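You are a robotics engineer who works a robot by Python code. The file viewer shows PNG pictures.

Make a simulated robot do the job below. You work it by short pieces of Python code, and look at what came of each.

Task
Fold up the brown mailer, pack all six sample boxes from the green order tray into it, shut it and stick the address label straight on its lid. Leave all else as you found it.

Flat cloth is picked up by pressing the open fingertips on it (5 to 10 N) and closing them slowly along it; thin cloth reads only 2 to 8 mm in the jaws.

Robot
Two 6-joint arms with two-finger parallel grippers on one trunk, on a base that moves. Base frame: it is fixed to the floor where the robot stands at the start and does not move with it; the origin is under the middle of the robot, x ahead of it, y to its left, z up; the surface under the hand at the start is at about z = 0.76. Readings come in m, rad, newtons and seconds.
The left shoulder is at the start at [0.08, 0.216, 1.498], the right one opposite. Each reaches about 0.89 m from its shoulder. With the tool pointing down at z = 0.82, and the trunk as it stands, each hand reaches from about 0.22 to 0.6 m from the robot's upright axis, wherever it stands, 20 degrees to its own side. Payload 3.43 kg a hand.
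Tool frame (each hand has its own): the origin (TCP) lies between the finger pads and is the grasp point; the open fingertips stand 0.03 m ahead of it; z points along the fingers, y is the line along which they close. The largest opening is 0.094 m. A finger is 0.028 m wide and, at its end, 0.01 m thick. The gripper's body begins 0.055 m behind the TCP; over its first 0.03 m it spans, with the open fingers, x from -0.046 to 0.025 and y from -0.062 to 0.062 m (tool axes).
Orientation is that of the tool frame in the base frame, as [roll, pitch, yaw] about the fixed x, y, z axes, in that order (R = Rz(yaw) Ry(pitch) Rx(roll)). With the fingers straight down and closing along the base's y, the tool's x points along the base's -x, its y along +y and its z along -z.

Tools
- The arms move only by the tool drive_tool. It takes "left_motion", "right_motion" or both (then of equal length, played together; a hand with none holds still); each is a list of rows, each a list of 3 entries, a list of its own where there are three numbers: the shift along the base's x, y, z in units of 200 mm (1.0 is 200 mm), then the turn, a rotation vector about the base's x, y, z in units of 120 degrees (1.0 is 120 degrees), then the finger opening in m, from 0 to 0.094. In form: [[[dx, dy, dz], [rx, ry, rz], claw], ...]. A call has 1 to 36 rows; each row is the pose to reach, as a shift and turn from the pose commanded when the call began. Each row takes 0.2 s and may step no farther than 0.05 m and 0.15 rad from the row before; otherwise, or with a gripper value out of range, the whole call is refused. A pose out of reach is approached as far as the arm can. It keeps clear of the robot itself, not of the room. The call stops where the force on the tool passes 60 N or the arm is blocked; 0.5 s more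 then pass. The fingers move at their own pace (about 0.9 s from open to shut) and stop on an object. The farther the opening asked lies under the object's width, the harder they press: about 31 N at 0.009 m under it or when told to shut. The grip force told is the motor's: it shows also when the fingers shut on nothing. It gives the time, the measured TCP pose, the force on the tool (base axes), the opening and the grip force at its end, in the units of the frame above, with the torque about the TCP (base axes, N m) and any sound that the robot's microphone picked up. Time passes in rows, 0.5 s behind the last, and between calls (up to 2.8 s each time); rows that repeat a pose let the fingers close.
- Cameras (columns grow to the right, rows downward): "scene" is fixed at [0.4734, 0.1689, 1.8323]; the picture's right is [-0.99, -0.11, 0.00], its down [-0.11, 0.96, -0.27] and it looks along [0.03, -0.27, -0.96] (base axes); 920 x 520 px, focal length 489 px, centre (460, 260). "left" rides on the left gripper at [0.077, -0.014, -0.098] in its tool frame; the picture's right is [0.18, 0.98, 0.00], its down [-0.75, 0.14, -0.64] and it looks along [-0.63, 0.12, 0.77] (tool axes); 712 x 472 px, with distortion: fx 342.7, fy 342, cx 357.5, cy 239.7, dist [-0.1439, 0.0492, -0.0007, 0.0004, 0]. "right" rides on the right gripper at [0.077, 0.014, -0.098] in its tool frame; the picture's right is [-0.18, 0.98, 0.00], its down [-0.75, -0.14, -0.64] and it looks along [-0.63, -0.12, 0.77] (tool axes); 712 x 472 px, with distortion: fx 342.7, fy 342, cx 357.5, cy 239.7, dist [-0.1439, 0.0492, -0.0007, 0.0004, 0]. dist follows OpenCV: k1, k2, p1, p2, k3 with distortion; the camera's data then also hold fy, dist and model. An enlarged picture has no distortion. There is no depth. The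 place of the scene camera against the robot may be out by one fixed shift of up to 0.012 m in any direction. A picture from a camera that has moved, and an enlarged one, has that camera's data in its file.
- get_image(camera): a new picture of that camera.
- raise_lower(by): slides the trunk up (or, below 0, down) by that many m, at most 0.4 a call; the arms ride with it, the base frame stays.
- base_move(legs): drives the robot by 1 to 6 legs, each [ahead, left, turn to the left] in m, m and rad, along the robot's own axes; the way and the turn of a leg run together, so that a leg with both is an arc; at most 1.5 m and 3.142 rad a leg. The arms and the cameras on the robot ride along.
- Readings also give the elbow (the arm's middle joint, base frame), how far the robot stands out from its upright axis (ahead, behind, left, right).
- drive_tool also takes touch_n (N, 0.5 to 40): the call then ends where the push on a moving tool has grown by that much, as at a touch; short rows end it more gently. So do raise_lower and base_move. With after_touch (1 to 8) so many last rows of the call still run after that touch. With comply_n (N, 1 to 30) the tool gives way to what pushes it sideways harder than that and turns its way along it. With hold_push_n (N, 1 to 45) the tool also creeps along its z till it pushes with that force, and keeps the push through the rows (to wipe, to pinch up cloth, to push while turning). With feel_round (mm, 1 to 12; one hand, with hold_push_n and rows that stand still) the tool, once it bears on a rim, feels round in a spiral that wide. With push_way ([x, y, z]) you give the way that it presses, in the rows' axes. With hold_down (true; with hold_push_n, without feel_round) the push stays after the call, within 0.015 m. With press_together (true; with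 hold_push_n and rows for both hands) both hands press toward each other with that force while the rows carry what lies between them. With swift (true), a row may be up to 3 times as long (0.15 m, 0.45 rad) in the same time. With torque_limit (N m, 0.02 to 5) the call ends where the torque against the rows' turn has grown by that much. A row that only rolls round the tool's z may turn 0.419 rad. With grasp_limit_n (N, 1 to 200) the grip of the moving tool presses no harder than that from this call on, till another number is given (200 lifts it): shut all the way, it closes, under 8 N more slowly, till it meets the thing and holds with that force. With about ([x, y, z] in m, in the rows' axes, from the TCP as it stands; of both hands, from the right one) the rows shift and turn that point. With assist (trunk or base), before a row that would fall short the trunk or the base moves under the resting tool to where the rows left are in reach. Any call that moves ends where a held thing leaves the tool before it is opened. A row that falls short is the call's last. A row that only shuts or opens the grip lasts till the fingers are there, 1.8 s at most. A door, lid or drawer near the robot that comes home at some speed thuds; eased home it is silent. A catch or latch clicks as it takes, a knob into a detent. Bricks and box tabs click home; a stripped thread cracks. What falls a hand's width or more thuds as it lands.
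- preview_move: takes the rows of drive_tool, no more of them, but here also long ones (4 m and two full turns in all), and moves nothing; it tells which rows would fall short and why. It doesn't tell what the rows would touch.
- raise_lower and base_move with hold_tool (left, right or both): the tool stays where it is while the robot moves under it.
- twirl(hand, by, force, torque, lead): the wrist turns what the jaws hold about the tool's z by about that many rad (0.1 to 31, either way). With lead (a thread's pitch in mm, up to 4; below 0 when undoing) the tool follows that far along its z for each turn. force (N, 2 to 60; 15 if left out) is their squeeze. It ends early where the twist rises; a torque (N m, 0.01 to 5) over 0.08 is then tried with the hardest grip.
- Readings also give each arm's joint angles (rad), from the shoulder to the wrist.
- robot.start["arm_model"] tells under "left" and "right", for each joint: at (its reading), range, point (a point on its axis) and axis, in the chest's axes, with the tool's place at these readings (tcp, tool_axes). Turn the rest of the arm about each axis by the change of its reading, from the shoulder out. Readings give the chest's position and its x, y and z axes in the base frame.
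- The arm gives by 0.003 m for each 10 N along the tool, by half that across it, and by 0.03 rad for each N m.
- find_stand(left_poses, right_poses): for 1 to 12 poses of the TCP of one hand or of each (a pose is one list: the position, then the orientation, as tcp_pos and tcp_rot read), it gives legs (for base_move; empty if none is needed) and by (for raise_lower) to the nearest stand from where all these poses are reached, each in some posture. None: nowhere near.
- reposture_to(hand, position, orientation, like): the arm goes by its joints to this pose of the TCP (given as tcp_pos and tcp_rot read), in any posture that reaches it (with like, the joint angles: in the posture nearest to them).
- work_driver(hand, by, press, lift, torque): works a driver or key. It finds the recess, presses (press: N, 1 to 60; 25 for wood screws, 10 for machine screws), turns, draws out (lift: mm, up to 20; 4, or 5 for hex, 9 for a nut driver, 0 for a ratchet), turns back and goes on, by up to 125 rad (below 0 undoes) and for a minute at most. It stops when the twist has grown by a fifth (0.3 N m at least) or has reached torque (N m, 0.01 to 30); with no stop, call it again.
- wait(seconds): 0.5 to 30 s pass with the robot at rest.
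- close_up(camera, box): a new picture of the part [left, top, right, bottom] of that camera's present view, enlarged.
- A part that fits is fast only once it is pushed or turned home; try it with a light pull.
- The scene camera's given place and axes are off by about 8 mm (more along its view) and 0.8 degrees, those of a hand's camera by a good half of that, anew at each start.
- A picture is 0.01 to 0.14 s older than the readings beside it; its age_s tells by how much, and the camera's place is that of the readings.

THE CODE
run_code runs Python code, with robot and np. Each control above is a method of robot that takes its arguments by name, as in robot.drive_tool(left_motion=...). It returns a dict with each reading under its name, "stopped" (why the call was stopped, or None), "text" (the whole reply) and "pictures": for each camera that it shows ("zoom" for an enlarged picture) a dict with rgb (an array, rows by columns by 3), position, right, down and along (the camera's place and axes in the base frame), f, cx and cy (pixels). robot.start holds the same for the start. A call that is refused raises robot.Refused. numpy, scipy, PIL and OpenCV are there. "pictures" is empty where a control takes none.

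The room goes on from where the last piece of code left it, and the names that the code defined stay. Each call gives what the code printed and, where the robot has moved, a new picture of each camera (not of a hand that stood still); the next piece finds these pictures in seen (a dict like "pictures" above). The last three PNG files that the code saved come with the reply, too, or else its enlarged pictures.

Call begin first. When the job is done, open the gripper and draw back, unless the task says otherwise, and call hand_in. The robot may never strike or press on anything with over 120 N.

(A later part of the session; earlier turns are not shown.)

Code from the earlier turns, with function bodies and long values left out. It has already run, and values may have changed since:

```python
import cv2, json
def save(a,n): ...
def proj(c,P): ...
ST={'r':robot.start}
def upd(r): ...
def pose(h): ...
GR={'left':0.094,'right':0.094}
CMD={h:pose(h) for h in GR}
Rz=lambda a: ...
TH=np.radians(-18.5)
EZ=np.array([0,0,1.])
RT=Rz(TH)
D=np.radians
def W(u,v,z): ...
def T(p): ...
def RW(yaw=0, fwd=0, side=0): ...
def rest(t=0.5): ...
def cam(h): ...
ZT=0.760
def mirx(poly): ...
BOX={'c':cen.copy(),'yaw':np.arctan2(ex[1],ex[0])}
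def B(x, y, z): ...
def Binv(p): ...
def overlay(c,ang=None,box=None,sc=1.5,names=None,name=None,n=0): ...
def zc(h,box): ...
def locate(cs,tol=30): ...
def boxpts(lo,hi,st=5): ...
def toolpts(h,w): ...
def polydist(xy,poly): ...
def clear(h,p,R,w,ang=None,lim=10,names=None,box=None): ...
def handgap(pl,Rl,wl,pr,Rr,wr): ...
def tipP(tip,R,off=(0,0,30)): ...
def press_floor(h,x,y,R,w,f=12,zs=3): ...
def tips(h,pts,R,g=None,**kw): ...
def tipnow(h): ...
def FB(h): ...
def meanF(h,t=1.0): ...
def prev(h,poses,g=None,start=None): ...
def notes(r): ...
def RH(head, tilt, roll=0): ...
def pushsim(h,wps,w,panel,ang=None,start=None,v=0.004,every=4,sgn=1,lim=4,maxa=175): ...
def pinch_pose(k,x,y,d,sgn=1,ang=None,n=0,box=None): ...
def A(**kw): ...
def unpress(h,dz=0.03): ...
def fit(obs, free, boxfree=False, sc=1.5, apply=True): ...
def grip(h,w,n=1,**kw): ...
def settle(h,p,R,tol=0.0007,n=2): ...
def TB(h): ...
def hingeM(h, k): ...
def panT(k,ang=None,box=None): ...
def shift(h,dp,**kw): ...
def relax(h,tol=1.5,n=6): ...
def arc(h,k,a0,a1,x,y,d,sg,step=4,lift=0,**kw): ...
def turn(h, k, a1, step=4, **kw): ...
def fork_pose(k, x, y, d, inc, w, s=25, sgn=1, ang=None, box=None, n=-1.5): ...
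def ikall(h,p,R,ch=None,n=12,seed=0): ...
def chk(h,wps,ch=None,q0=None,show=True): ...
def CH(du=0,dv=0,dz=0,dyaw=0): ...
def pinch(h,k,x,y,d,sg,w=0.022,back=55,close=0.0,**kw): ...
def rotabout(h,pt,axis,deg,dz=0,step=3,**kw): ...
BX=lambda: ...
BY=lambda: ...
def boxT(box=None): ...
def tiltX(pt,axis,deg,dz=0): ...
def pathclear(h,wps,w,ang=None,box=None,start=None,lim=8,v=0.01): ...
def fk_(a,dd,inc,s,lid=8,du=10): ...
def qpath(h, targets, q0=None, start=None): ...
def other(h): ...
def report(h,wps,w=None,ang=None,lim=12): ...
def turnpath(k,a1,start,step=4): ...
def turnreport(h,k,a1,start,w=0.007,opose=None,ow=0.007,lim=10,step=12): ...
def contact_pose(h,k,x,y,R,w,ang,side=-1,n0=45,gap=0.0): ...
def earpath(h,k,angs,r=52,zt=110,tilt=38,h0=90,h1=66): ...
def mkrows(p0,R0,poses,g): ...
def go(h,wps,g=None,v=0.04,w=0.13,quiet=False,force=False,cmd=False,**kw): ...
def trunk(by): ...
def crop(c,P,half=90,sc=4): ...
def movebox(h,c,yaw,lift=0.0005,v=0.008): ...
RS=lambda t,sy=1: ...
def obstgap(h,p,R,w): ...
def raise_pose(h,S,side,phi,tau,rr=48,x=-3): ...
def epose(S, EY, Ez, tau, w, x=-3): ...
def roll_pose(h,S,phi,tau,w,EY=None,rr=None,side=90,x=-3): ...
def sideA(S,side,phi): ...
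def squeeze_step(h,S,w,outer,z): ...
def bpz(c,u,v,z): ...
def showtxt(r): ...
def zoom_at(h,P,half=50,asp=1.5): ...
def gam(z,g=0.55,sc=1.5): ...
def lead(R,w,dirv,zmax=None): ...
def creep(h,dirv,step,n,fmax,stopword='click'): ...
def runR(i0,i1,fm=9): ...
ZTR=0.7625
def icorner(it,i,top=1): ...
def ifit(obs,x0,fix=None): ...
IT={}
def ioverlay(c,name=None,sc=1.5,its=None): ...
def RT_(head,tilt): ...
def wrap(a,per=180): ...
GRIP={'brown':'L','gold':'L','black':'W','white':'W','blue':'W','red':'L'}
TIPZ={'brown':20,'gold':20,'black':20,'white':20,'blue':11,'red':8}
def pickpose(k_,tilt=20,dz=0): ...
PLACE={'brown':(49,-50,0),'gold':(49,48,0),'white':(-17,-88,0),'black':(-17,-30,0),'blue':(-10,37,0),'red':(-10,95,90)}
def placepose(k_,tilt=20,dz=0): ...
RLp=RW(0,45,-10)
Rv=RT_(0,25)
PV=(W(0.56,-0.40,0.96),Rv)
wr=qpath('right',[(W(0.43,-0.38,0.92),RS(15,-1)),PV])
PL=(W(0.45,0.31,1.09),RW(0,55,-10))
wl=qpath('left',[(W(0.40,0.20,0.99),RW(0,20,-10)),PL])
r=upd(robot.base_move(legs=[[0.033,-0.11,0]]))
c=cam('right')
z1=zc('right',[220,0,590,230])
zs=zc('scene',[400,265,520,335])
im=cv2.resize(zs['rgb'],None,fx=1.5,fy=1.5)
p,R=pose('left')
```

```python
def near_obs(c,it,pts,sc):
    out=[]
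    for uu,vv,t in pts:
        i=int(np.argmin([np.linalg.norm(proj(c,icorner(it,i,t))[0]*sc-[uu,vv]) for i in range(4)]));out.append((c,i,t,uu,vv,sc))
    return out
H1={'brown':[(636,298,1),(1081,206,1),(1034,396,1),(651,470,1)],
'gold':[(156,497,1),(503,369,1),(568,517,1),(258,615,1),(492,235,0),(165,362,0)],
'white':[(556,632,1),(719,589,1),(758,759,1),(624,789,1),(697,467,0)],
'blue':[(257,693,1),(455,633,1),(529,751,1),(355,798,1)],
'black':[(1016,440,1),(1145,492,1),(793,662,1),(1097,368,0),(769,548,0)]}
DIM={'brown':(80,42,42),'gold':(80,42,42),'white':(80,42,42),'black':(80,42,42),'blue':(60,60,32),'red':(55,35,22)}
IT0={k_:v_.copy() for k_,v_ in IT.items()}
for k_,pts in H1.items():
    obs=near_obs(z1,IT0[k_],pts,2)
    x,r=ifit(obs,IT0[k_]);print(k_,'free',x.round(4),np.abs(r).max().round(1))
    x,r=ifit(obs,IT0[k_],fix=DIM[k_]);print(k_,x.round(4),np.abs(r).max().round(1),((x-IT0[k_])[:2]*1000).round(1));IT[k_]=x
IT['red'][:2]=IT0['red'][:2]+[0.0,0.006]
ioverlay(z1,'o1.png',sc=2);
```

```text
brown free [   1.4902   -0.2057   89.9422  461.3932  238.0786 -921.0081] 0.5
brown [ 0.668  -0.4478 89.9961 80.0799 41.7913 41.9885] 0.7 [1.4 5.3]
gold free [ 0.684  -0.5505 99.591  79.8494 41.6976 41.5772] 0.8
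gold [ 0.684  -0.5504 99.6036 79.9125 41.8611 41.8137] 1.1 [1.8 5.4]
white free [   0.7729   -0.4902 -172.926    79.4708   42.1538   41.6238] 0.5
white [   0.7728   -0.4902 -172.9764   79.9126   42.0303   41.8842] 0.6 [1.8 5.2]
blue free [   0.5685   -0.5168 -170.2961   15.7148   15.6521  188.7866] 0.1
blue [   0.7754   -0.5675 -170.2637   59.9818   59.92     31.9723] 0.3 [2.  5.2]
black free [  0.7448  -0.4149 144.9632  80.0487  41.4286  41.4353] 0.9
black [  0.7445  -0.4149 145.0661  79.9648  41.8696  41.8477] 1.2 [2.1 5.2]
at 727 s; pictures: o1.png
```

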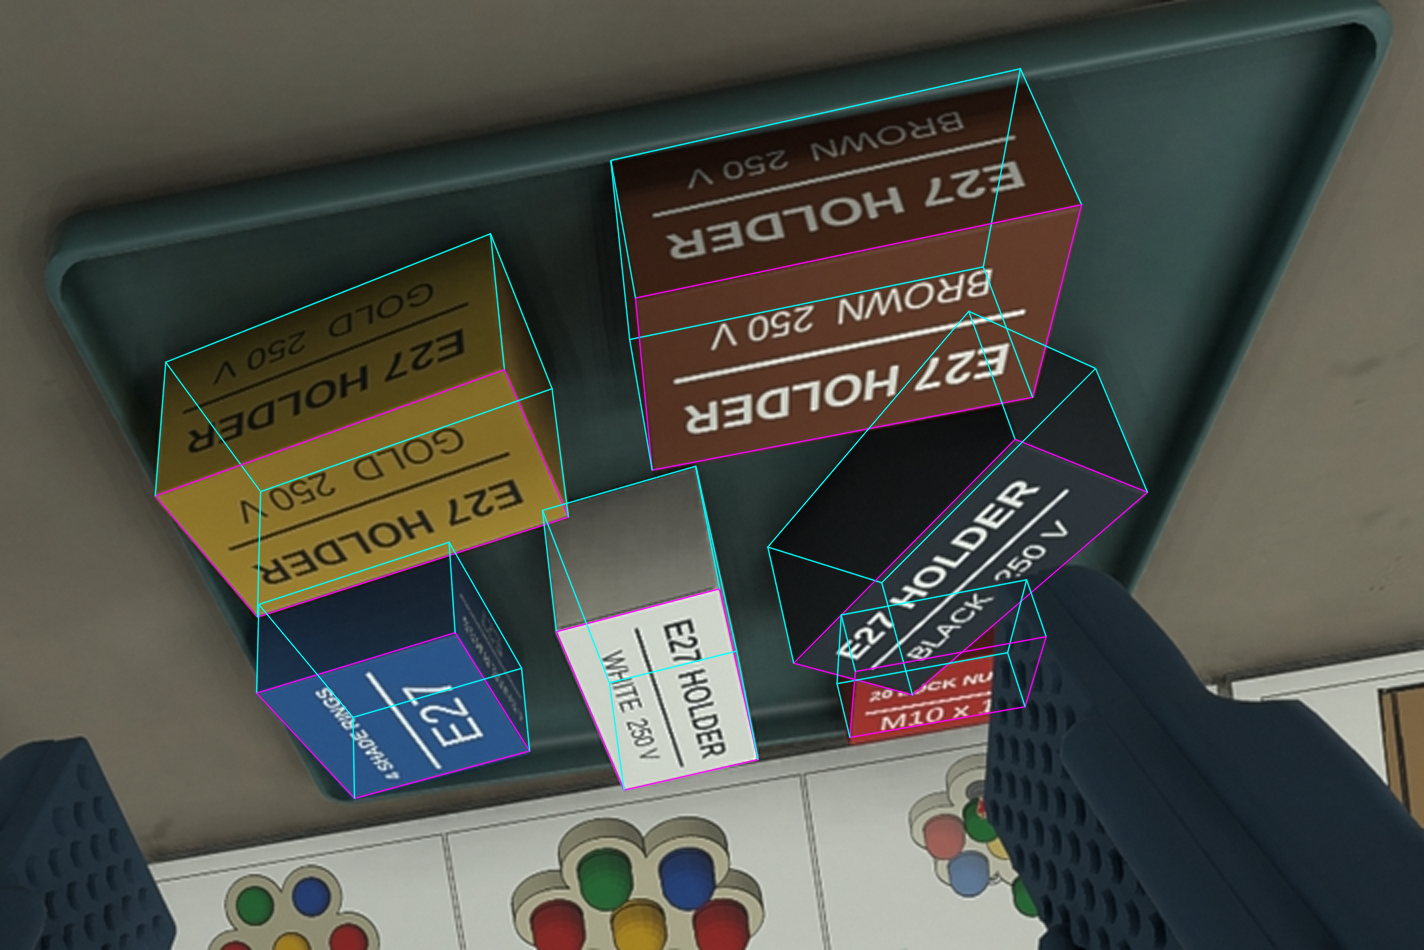

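```python
IT['red'][:2]=IT0['red'][:2]+[0.0023,0.0052];IT['red'][3:6]=DIM['red']
TIPZ.update(brown=21,gold=23,black=21,white=21)
INTRAY=set(IT);PACKED={}
def itemgap(p,R,w,skip=()):
    P=np.vstack(list(toolpts('right',w).values()))@R.T+p;Pt=P@RT;out={}
    for k_ in IT:
        if k_ in skip: continue
        it=IT[k_];z0=it[6] if len(it)>6 else ZTR
        L=(Pt-[it[0],it[1],z0+it[5]/2000])@Rz(D(it[2]))*1000
        d=np.linalg.norm(np.maximum(np.abs(L)-it[3:6]/2,0),axis=1).min()
        if d<12: out[k_]=round(float(d),1)
    return out
def gw(k_): return (IT[k_][3] if GRIP[k_]=='L' else IT[k_][4])/1000
def hover(k_,tilt=20,dz=55,via=(),extra=0.010):
    Ph=pickpose(k_,tilt,dz);w_=gw(k_)+extra
    wps=qpath('right',list(via)+[Ph]);pc=pathclear('right',wps,w_,lim=10)
    ig={}
    for p,R in wps:
        for a,b in itemgap(p,R,w_).items(): ig[a]=min(ig.get(a,99),b)
    print('path',pc,ig,'at grasp',itemgap(*pickpose(k_,tilt),w_))
    if pc or ig: raise RuntimeError('close')
    go('right',wps,g=w_,quiet=True);settle('right',*Ph);rest(0.5)
    c=cam('right');ioverlay(c,'o1.png',its={k_:IT[k_]});return c
def take(k_,tilt=20,lim=15,lift=95):
    P=pickpose(k_,tilt)
    r=go('right',[P],v=0.005,touch_n=4,quiet=True)
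    if r['stopped']: print('touched at',T(pose('right')[0]),T(P[0]));return False
    settle('right',*P)
    grip('right',0.0,grasp_limit_n=lim);r=rest(0.8);print('w',r['right_gripper_width'],'gf',r['right_grasp_force'],FB('right').round(1))
    if abs(r['right_gripper_width']-gw(k_))>0.005: print('odd width');return False
    p,R=P
    r=go('right',[(p+EZ*0.02,R)],v=0.008,quiet=True,cmd=True);r=go('right',[(p+EZ*lift/1000,R)],v=0.02,quiet=True,cmd=True);r=rest(0.6);notes(r)
    print('lifted w',r['right_gripper_width'],FB('right').round(2));return True
c=hover('brown')
```

```text
path {} {} at grasp {'brown': 5.0, 'gold': 6.9}
at 731 s; pictures: scene, right, o1.png
```

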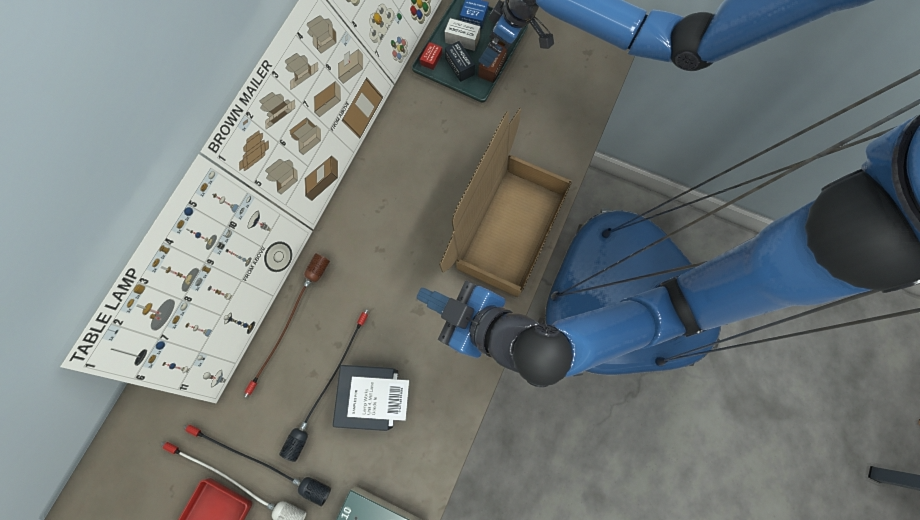

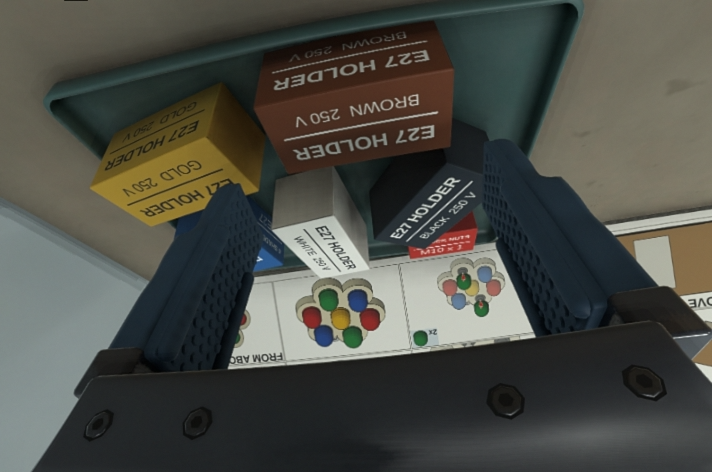

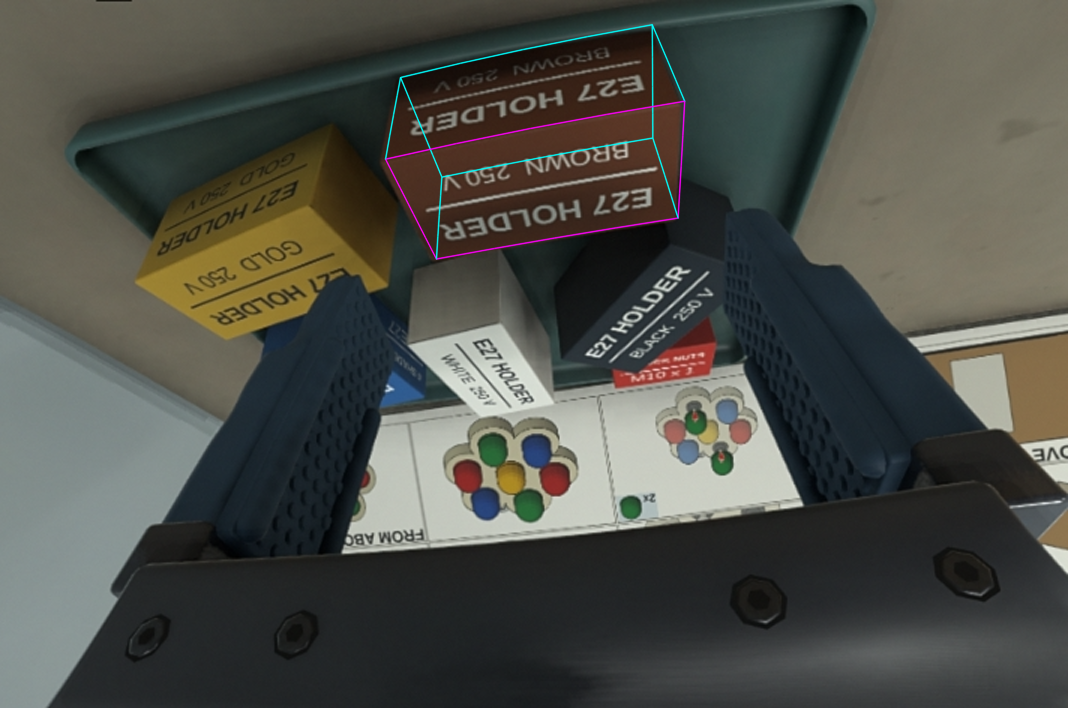

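```python
ok=take('brown');print(ok)
def carry(k_,tilt=20,dzh=85):
    X,Y,hd=PLACE[k_];Pp=placepose(k_,tilt,dzh);w_=gw(k_)
    R=Pp[1]
    off=lambda x,y:(Pp[0]+BX()*(x-X)/1000+BY()*(y-Y)/1000,R)
    xs=min(X,10 if k_ in('brown','gold') else -17)
    wps=[off(xs,-270),off(xs,Y),Pp]
    pc=pathclear('right',wps,w_,lim=10);pc2=clear('right',*placepose(k_,tilt),w_+0.008,lim=10);print('path',pc,'at place',pc2,itemgap(*placepose(k_,tilt),w_+0.008,skip=(k_,)))
    if pc: raise RuntimeError('close')
    go('right',wps,v=0.03,w=0.1,quiet=True);settle('right',*Pp);r=rest(0.5);print('w',r['right_gripper_width'],FB('right').round(1))
    c=cam('right');overlay(c,name='o1.png');return c
if ok: c=carry('brown')
```

```text
w 0.0824 gf 13.5 [-0.4 -0.2  0.6]
lifted w 0.0824 [-0.27 -0.11 -0.45]
True
path {} at place {'f+/back': 8.7, 'f-/back': 8.7} {}
w 0.0824 [-0.3  0.  -0.6]
at 746 s; pictures: scene, right, o1.png
```

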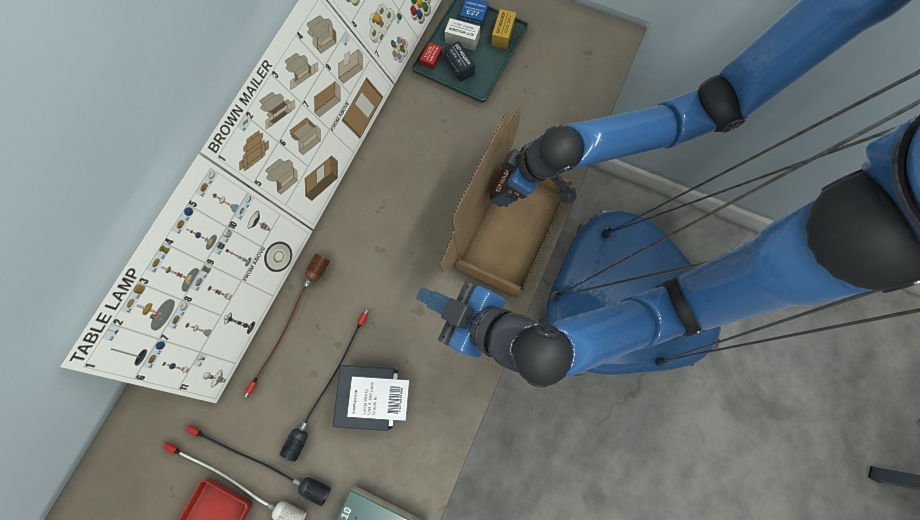

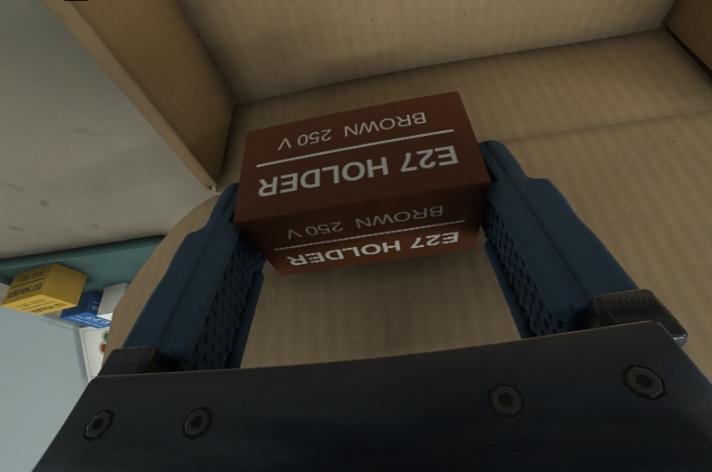

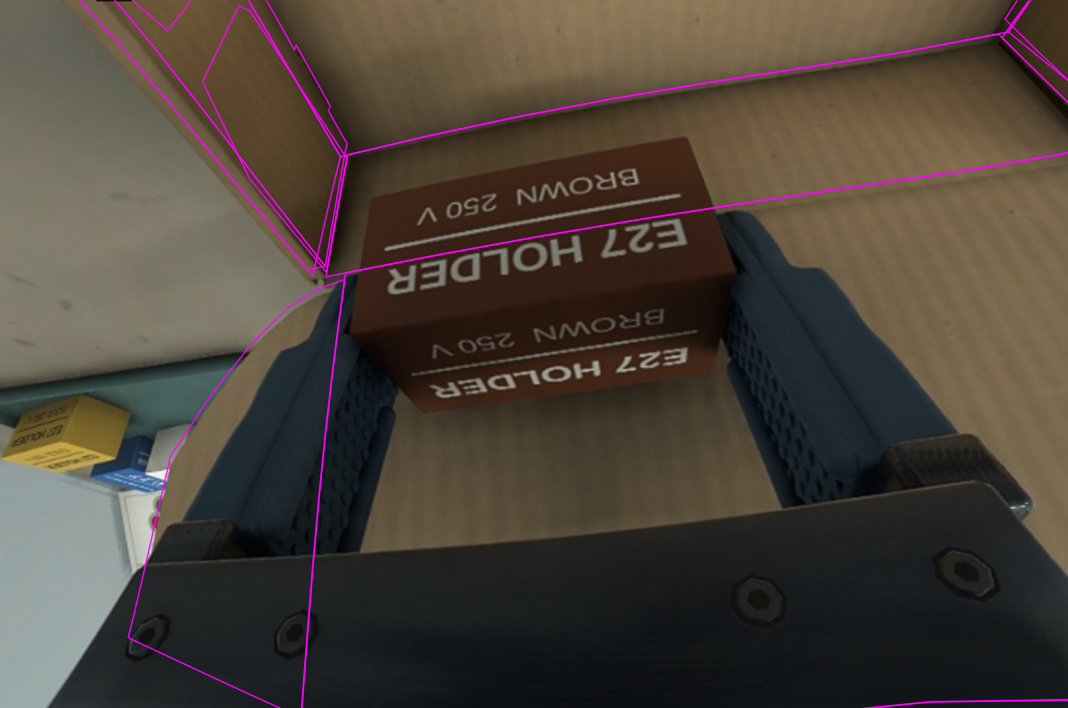

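```python
def put(k_,tilt=20,dzh=85,extra=0.009):
    P=placepose(k_,tilt,0);p,R=P
    r=go('right',[placepose(k_,tilt,8)],v=0.005,touch_n=3,quiet=True,cmd=True)
    if r['stopped']: print('early touch',Binv(pose('right')[0]),Binv(p));return False
    r=go('right',[placepose(k_,tilt,-4)],v=0.001,touch_n=2,quiet=True,cmd=True);rest(0.5)
    print('down',(Binv(pose('right')[0])-Binv(p)).round(1),FB('right').round(1))
    grip('right',min(0.094,gw(k_)+extra));rest(0.6)
    p1,R1=pose('right')
    go('right',[(p1+EZ*0.03,R),placepose(k_,tilt,dzh)],v=0.015,quiet=True);r=rest(0.5);notes(r)
    X,Y,hd=PLACE[k_];t=T(B(X,Y,0));yaw=np.degrees(BOX['yaw']-TH)+hd+(90 if GRIP[k_]=='L' else 0)
    IT[k_]=np.r_[t[0],t[1],yaw,IT[k_][3:6],ZT+0.003];INTRAY.discard(k_);PACKED[k_]=IT[k_]
    c=cam('right');ioverlay(c,'o1.png',its=PACKED);return True
print(put('brown'))
```

```text
>> ["stopped in row 12 (right hand): the force on the tool changed by as much as was asked; the commanded pose now lies on the row's line, as far along as the tool got"]
down [-0.2 -0.7 -1.5] [-0.7  0.4  0.8]
True
at 757 s; pictures: scene, right, o1.png
```

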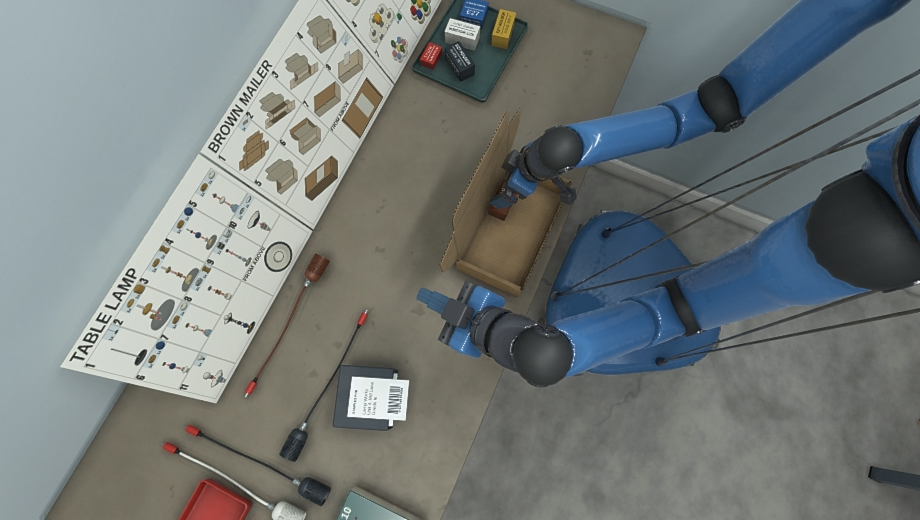

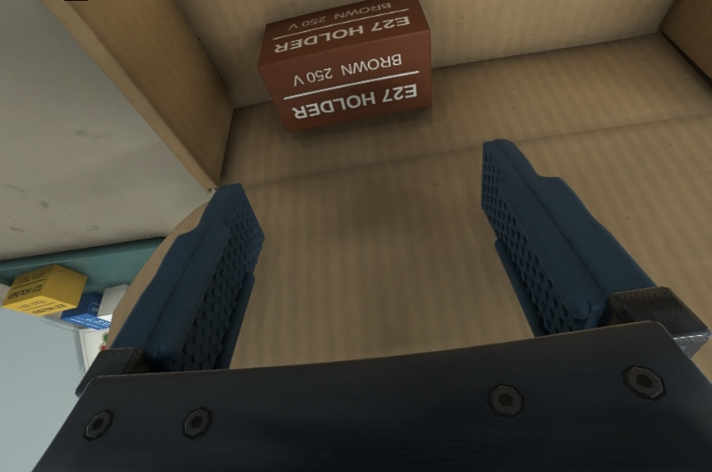

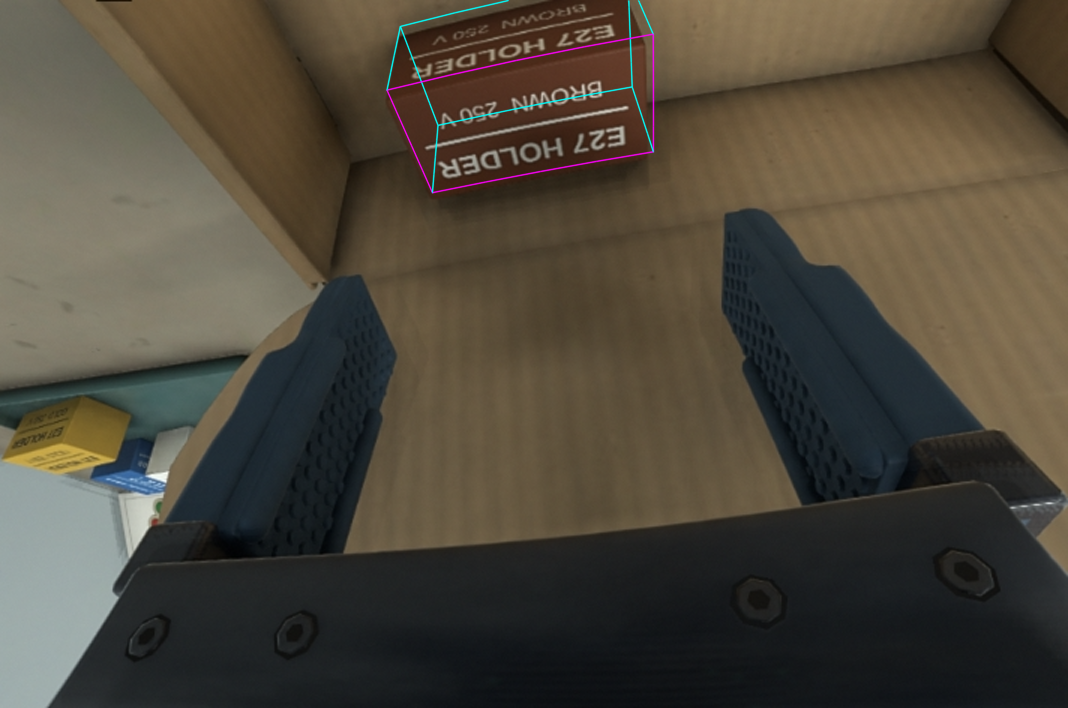

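```python
def backout():
    p,R=pose('right');b=Binv(p)
    x=min(b[0],-5)
    wps=[(B(x,b[1],b[2]+5),R),(B(x,-280,b[2]+5),R)]
    pc=pathclear('right',wps,GR['right'],lim=10);print(pc)
    if pc: raise RuntimeError('close')
    go('right',wps,quiet=True)
backout();c=hover('gold',extra=0.013)
```

```text
{}
path {} {} at grasp {'gold': 6.5}
at 764 s; pictures: scene, right, o1.png
```

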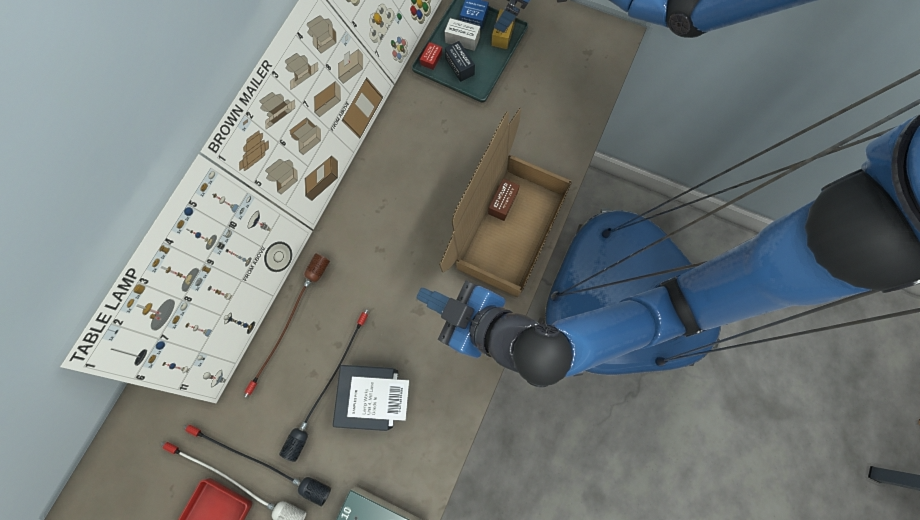

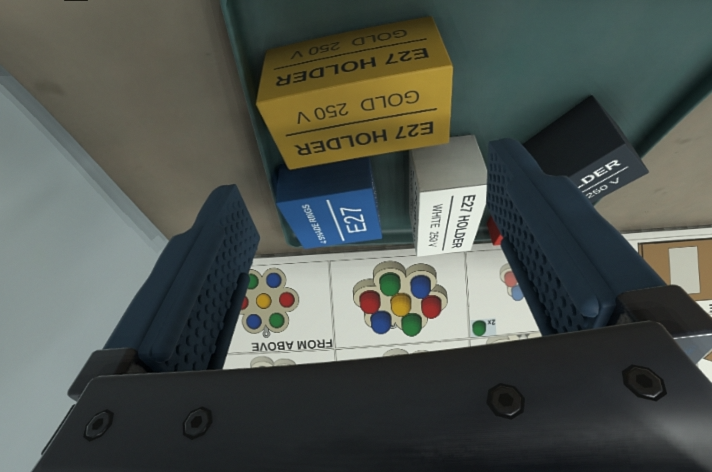

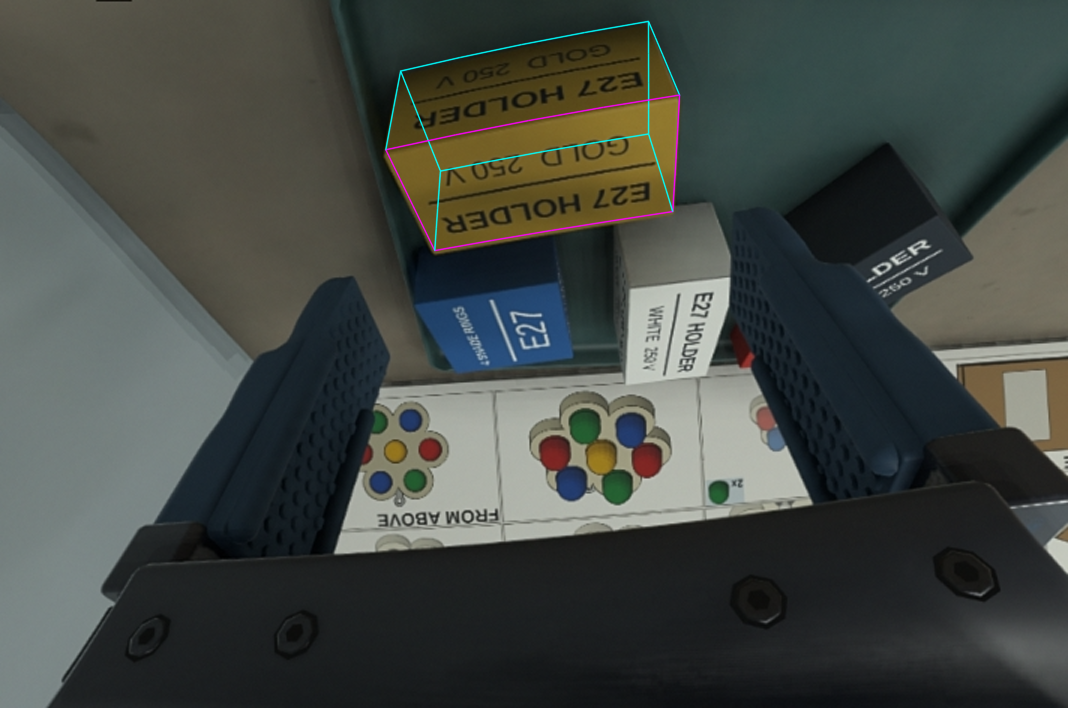

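```python
ok=take('gold')
if ok:
    c=carry('gold');print(put('gold'))
```

```text
w 0.0788 gf 14.4 [-0.3  0.1  1.2]
lifted w 0.0788 [ 0.08  0.12 -0.41]
path {} at place {'f+/back': 9.2, 'f-/back': 9.2} {'brown': 3.9}
w 0.0788 [-0.2 -0.  -0.6]
  >> ["stopped in row 10 (right hand): the force on the tool changed by as much as was asked; the commanded pose now lies on the row's line, as far along as the tool got"]
down [ 2.2 -0.1 -1.1] [-0.1 -0.1 -0.1]
True
at 790 s; pictures: scene, right, o1.png
```

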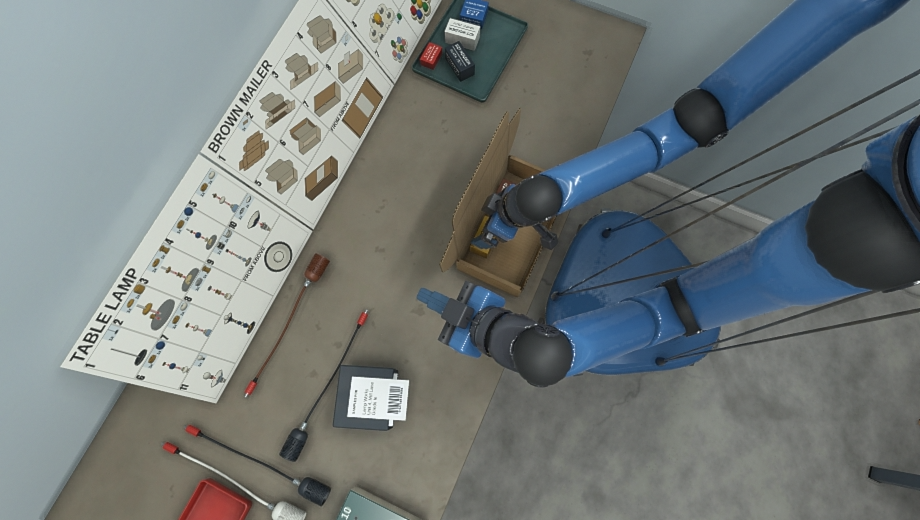

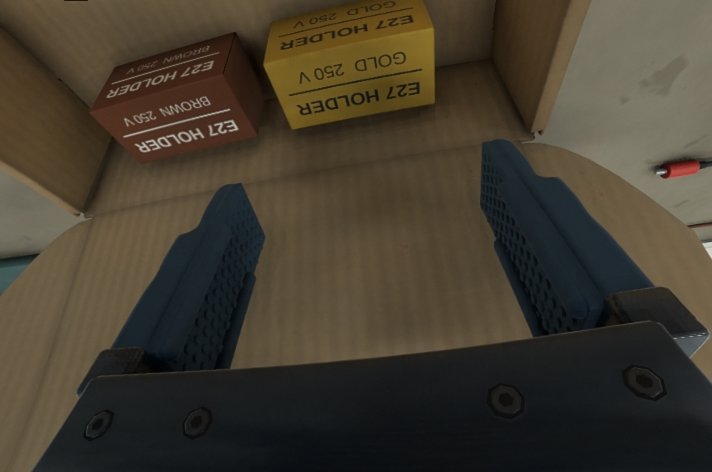

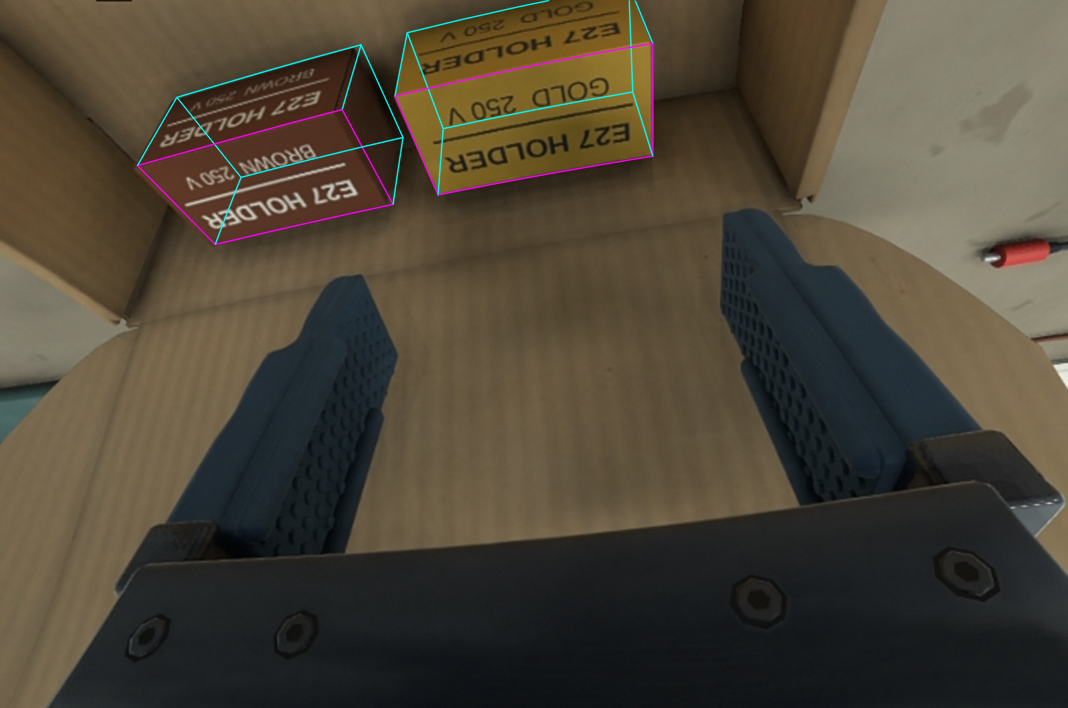

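```python
def trunkR(by):
    r=upd(robot.raise_lower(by=by,hold_tool='right'));notes(r);rest(0.6)
    for h_ in GR: CMD[h_]=pose(h_)
    print('chest',T(ST['r']['chest position']),'left',T(pose('left')[0]),'elbows',T(ST['r']['left_elbow']),T(ST['r']['right_elbow']))
backout();trunkR(-0.075)
PLACE['black']=(-17,-88,0);PLACE['white']=(-17,-28,0);PLACE['blue']=(-10,41,0);PLACE['red']=(-10,97,90)
c=hover('black',extra=0.018)
```

```text
{}
chest [ 0.028  -0.2071  1.3361] left [0.4868 0.2015 1.0138] elbows [0.1184 0.0228 0.9729] [ 0.0792 -0.4292  0.971 ]
path {} {} at grasp {'black': 9.1}
at 799 s; pictures: scene, right, left, o1.png
```

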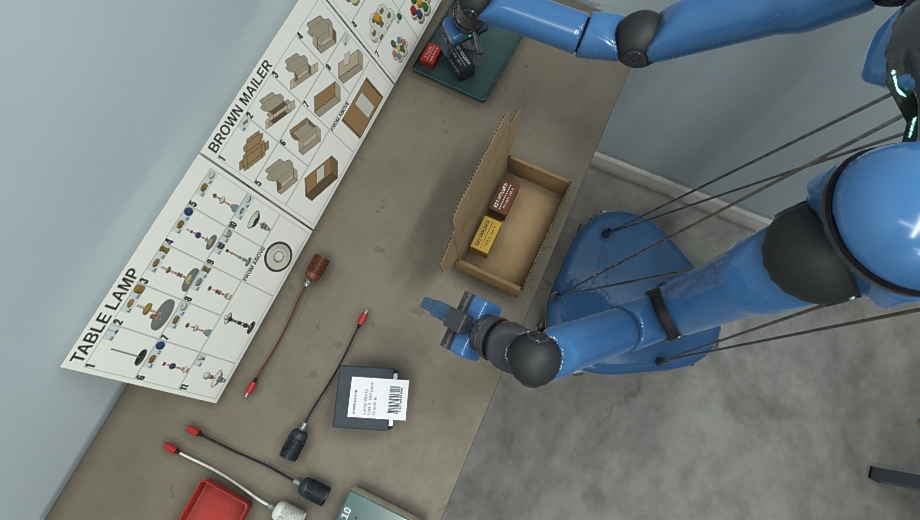

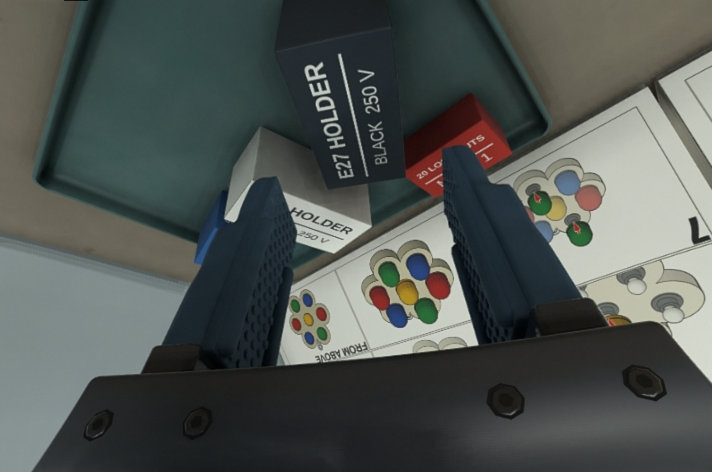

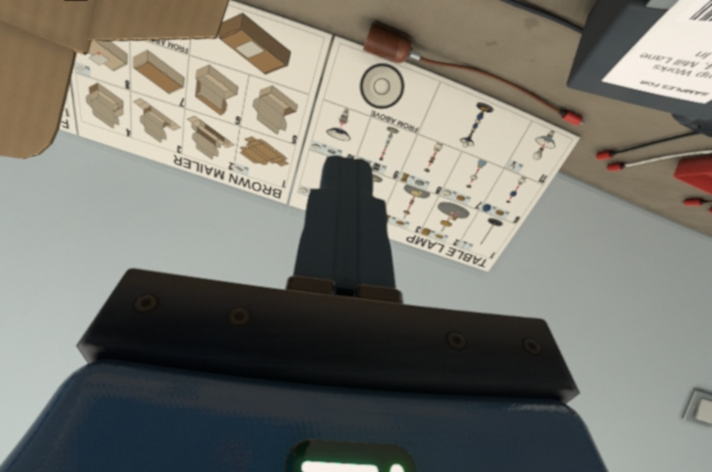

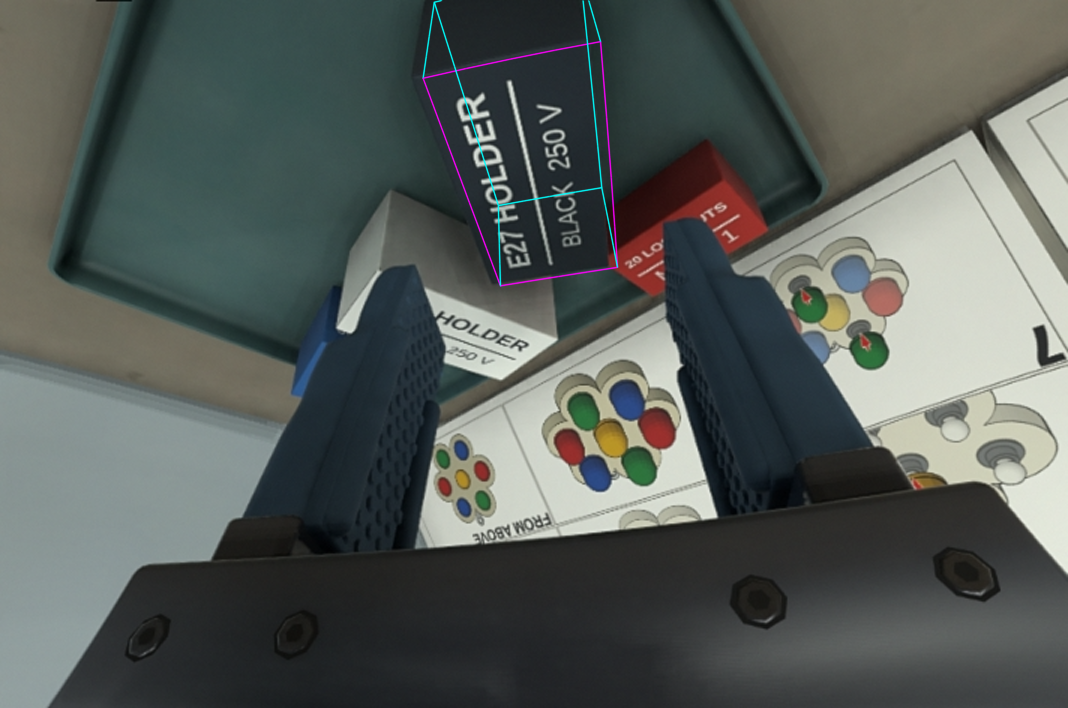

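```python
PLACE['black']=(-17,-85,0);PLACE['white']=(-17,-25,0);PLACE['blue']=(-10,43,0);PLACE['red']=(-10,97,90)
ok=take('black')
if ok:
    c=carry('black')
```

```text
w 0.0445 gf 13.7 [-0.2  0.   0.1]
lifted w 0.0445 [-0.02 -0.39 -0.68]
path {} at place {'f-/eFR': 9.7, 'f-/stripR': 6.6, 'f-/inR': 5.1} {}
w 0.0445 [-0.1 -0.5 -0.7]
at 814 s; pictures: scene, right, o1.png
```

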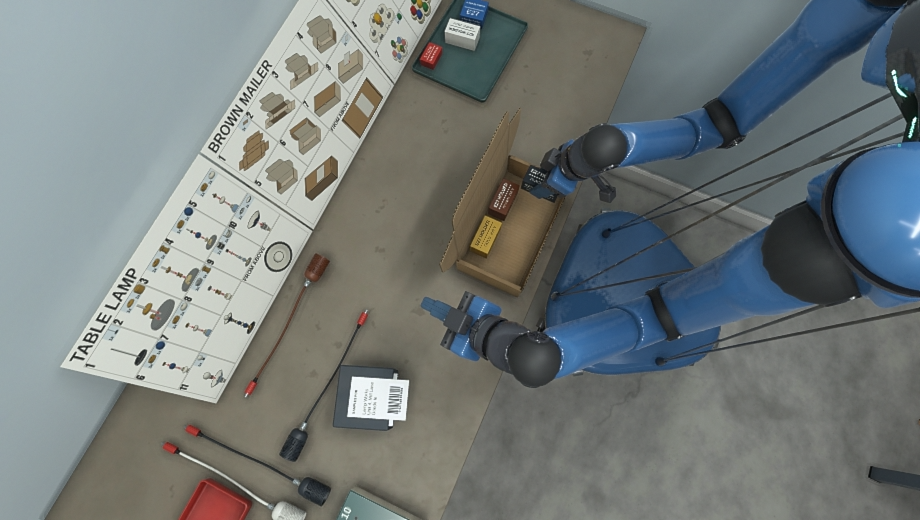

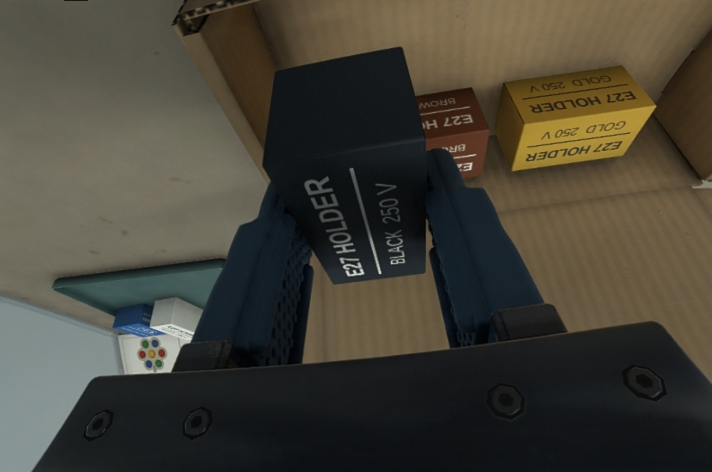

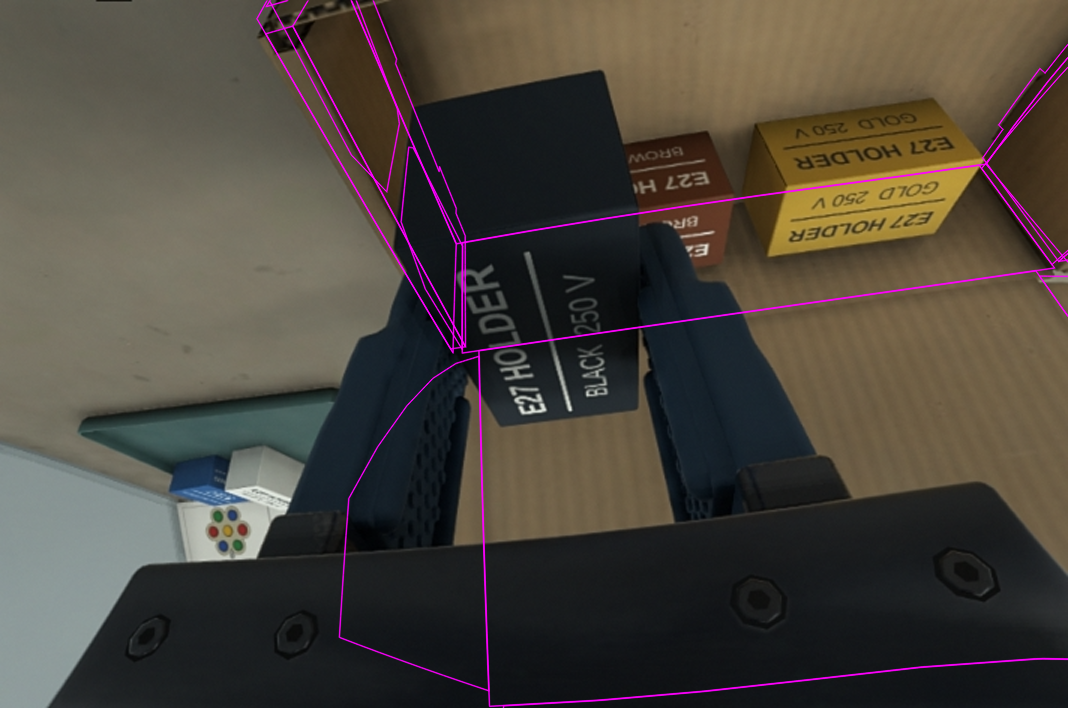

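```python
ok=put('black');print(ok)
if ok:
    import shutil;shutil.copy('o1.png','o2.png')
    backout();trunkR(-0.03);c=hover('white',extra=0.016)
```

```text
>> ["stopped in row 13 (right hand): the force on the tool changed by as much as was asked; the commanded pose now lies on the row's line, as far along as the tool got"]
down [-0.3  1.  -0.2] [-0.1  0.2  0.8]
True
{}
chest [ 0.0272 -0.2077  1.3064] left [0.4866 0.2019 0.9832] elbows [0.1187 0.0232 0.9446] [ 0.076  -0.4282  0.9405]
path {} {} at grasp {'white': 8.0, 'blue': 6.9}
at 834 s; pictures: scene, right, left, o2.png, o1.png
```

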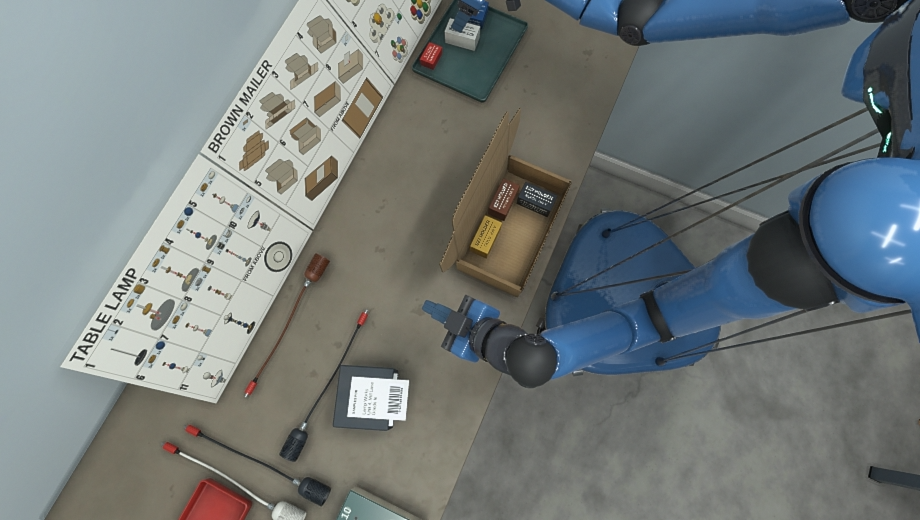

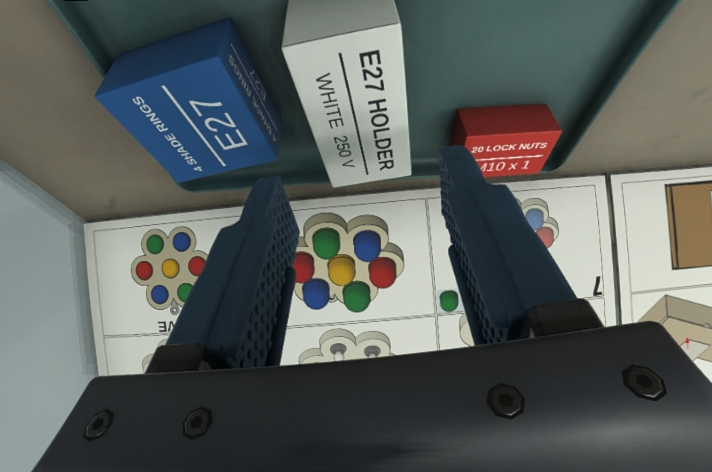

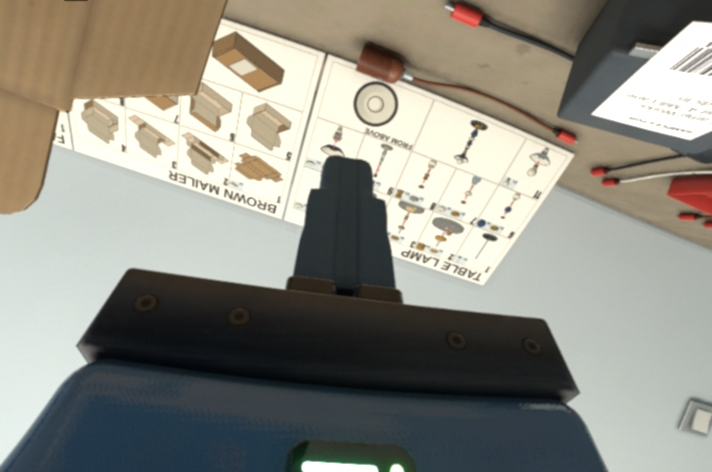

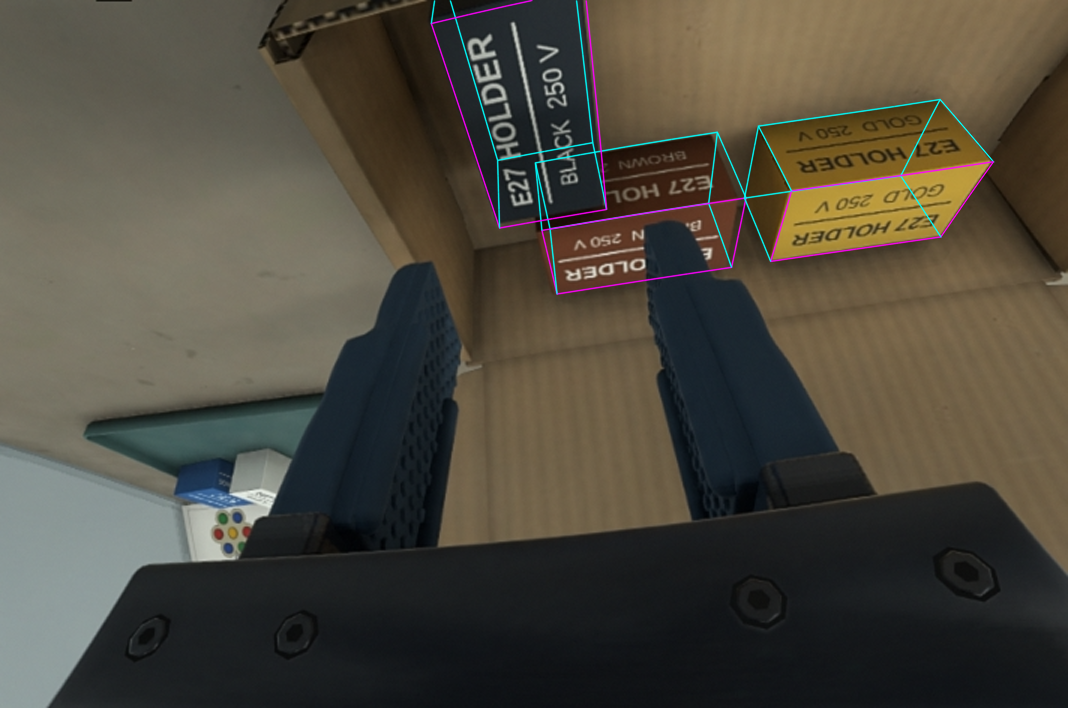

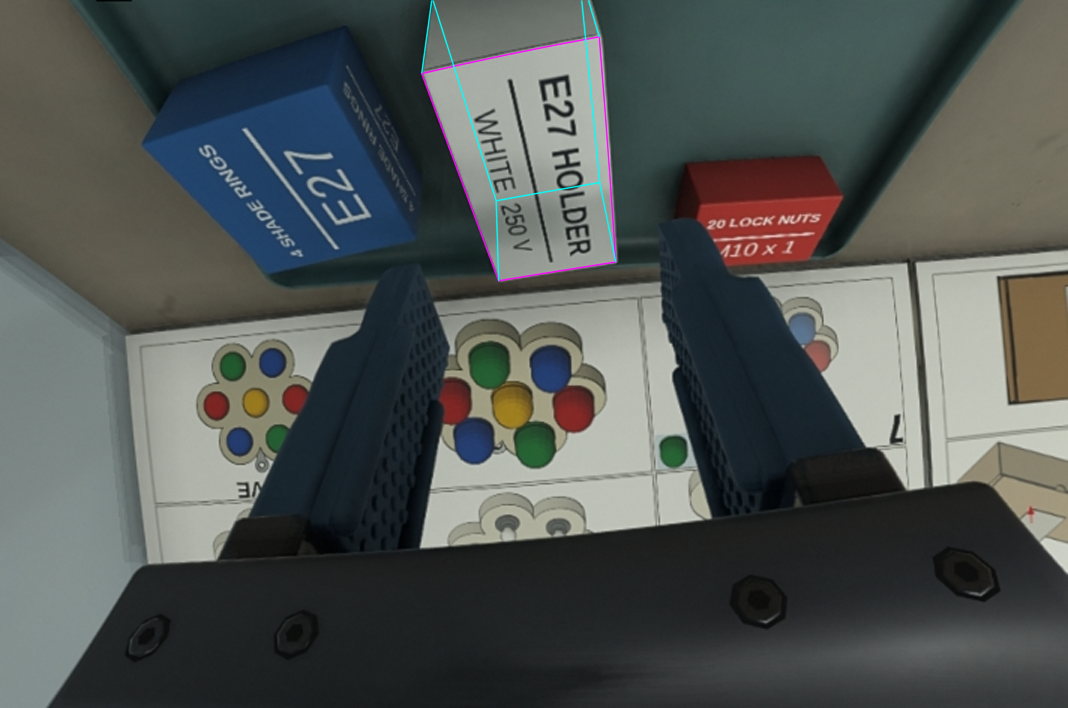

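```python
ok=take('white')
if ok:
    c=carry('white');print(put('white'))
```

```text
w 0.0448 gf 14.3 [-0.3 -0.2  0.6]
lifted w 0.0448 [-0.08 -0.25 -0.24]
path {} at place {} {'black': 2.4}
w 0.0448 [ 0.2 -0.2 -0.4]
down [-1.5  0.1 -2.3] [-0.1  0.2  0.5]
True
at 861 s; pictures: scene, right, o1.png
```

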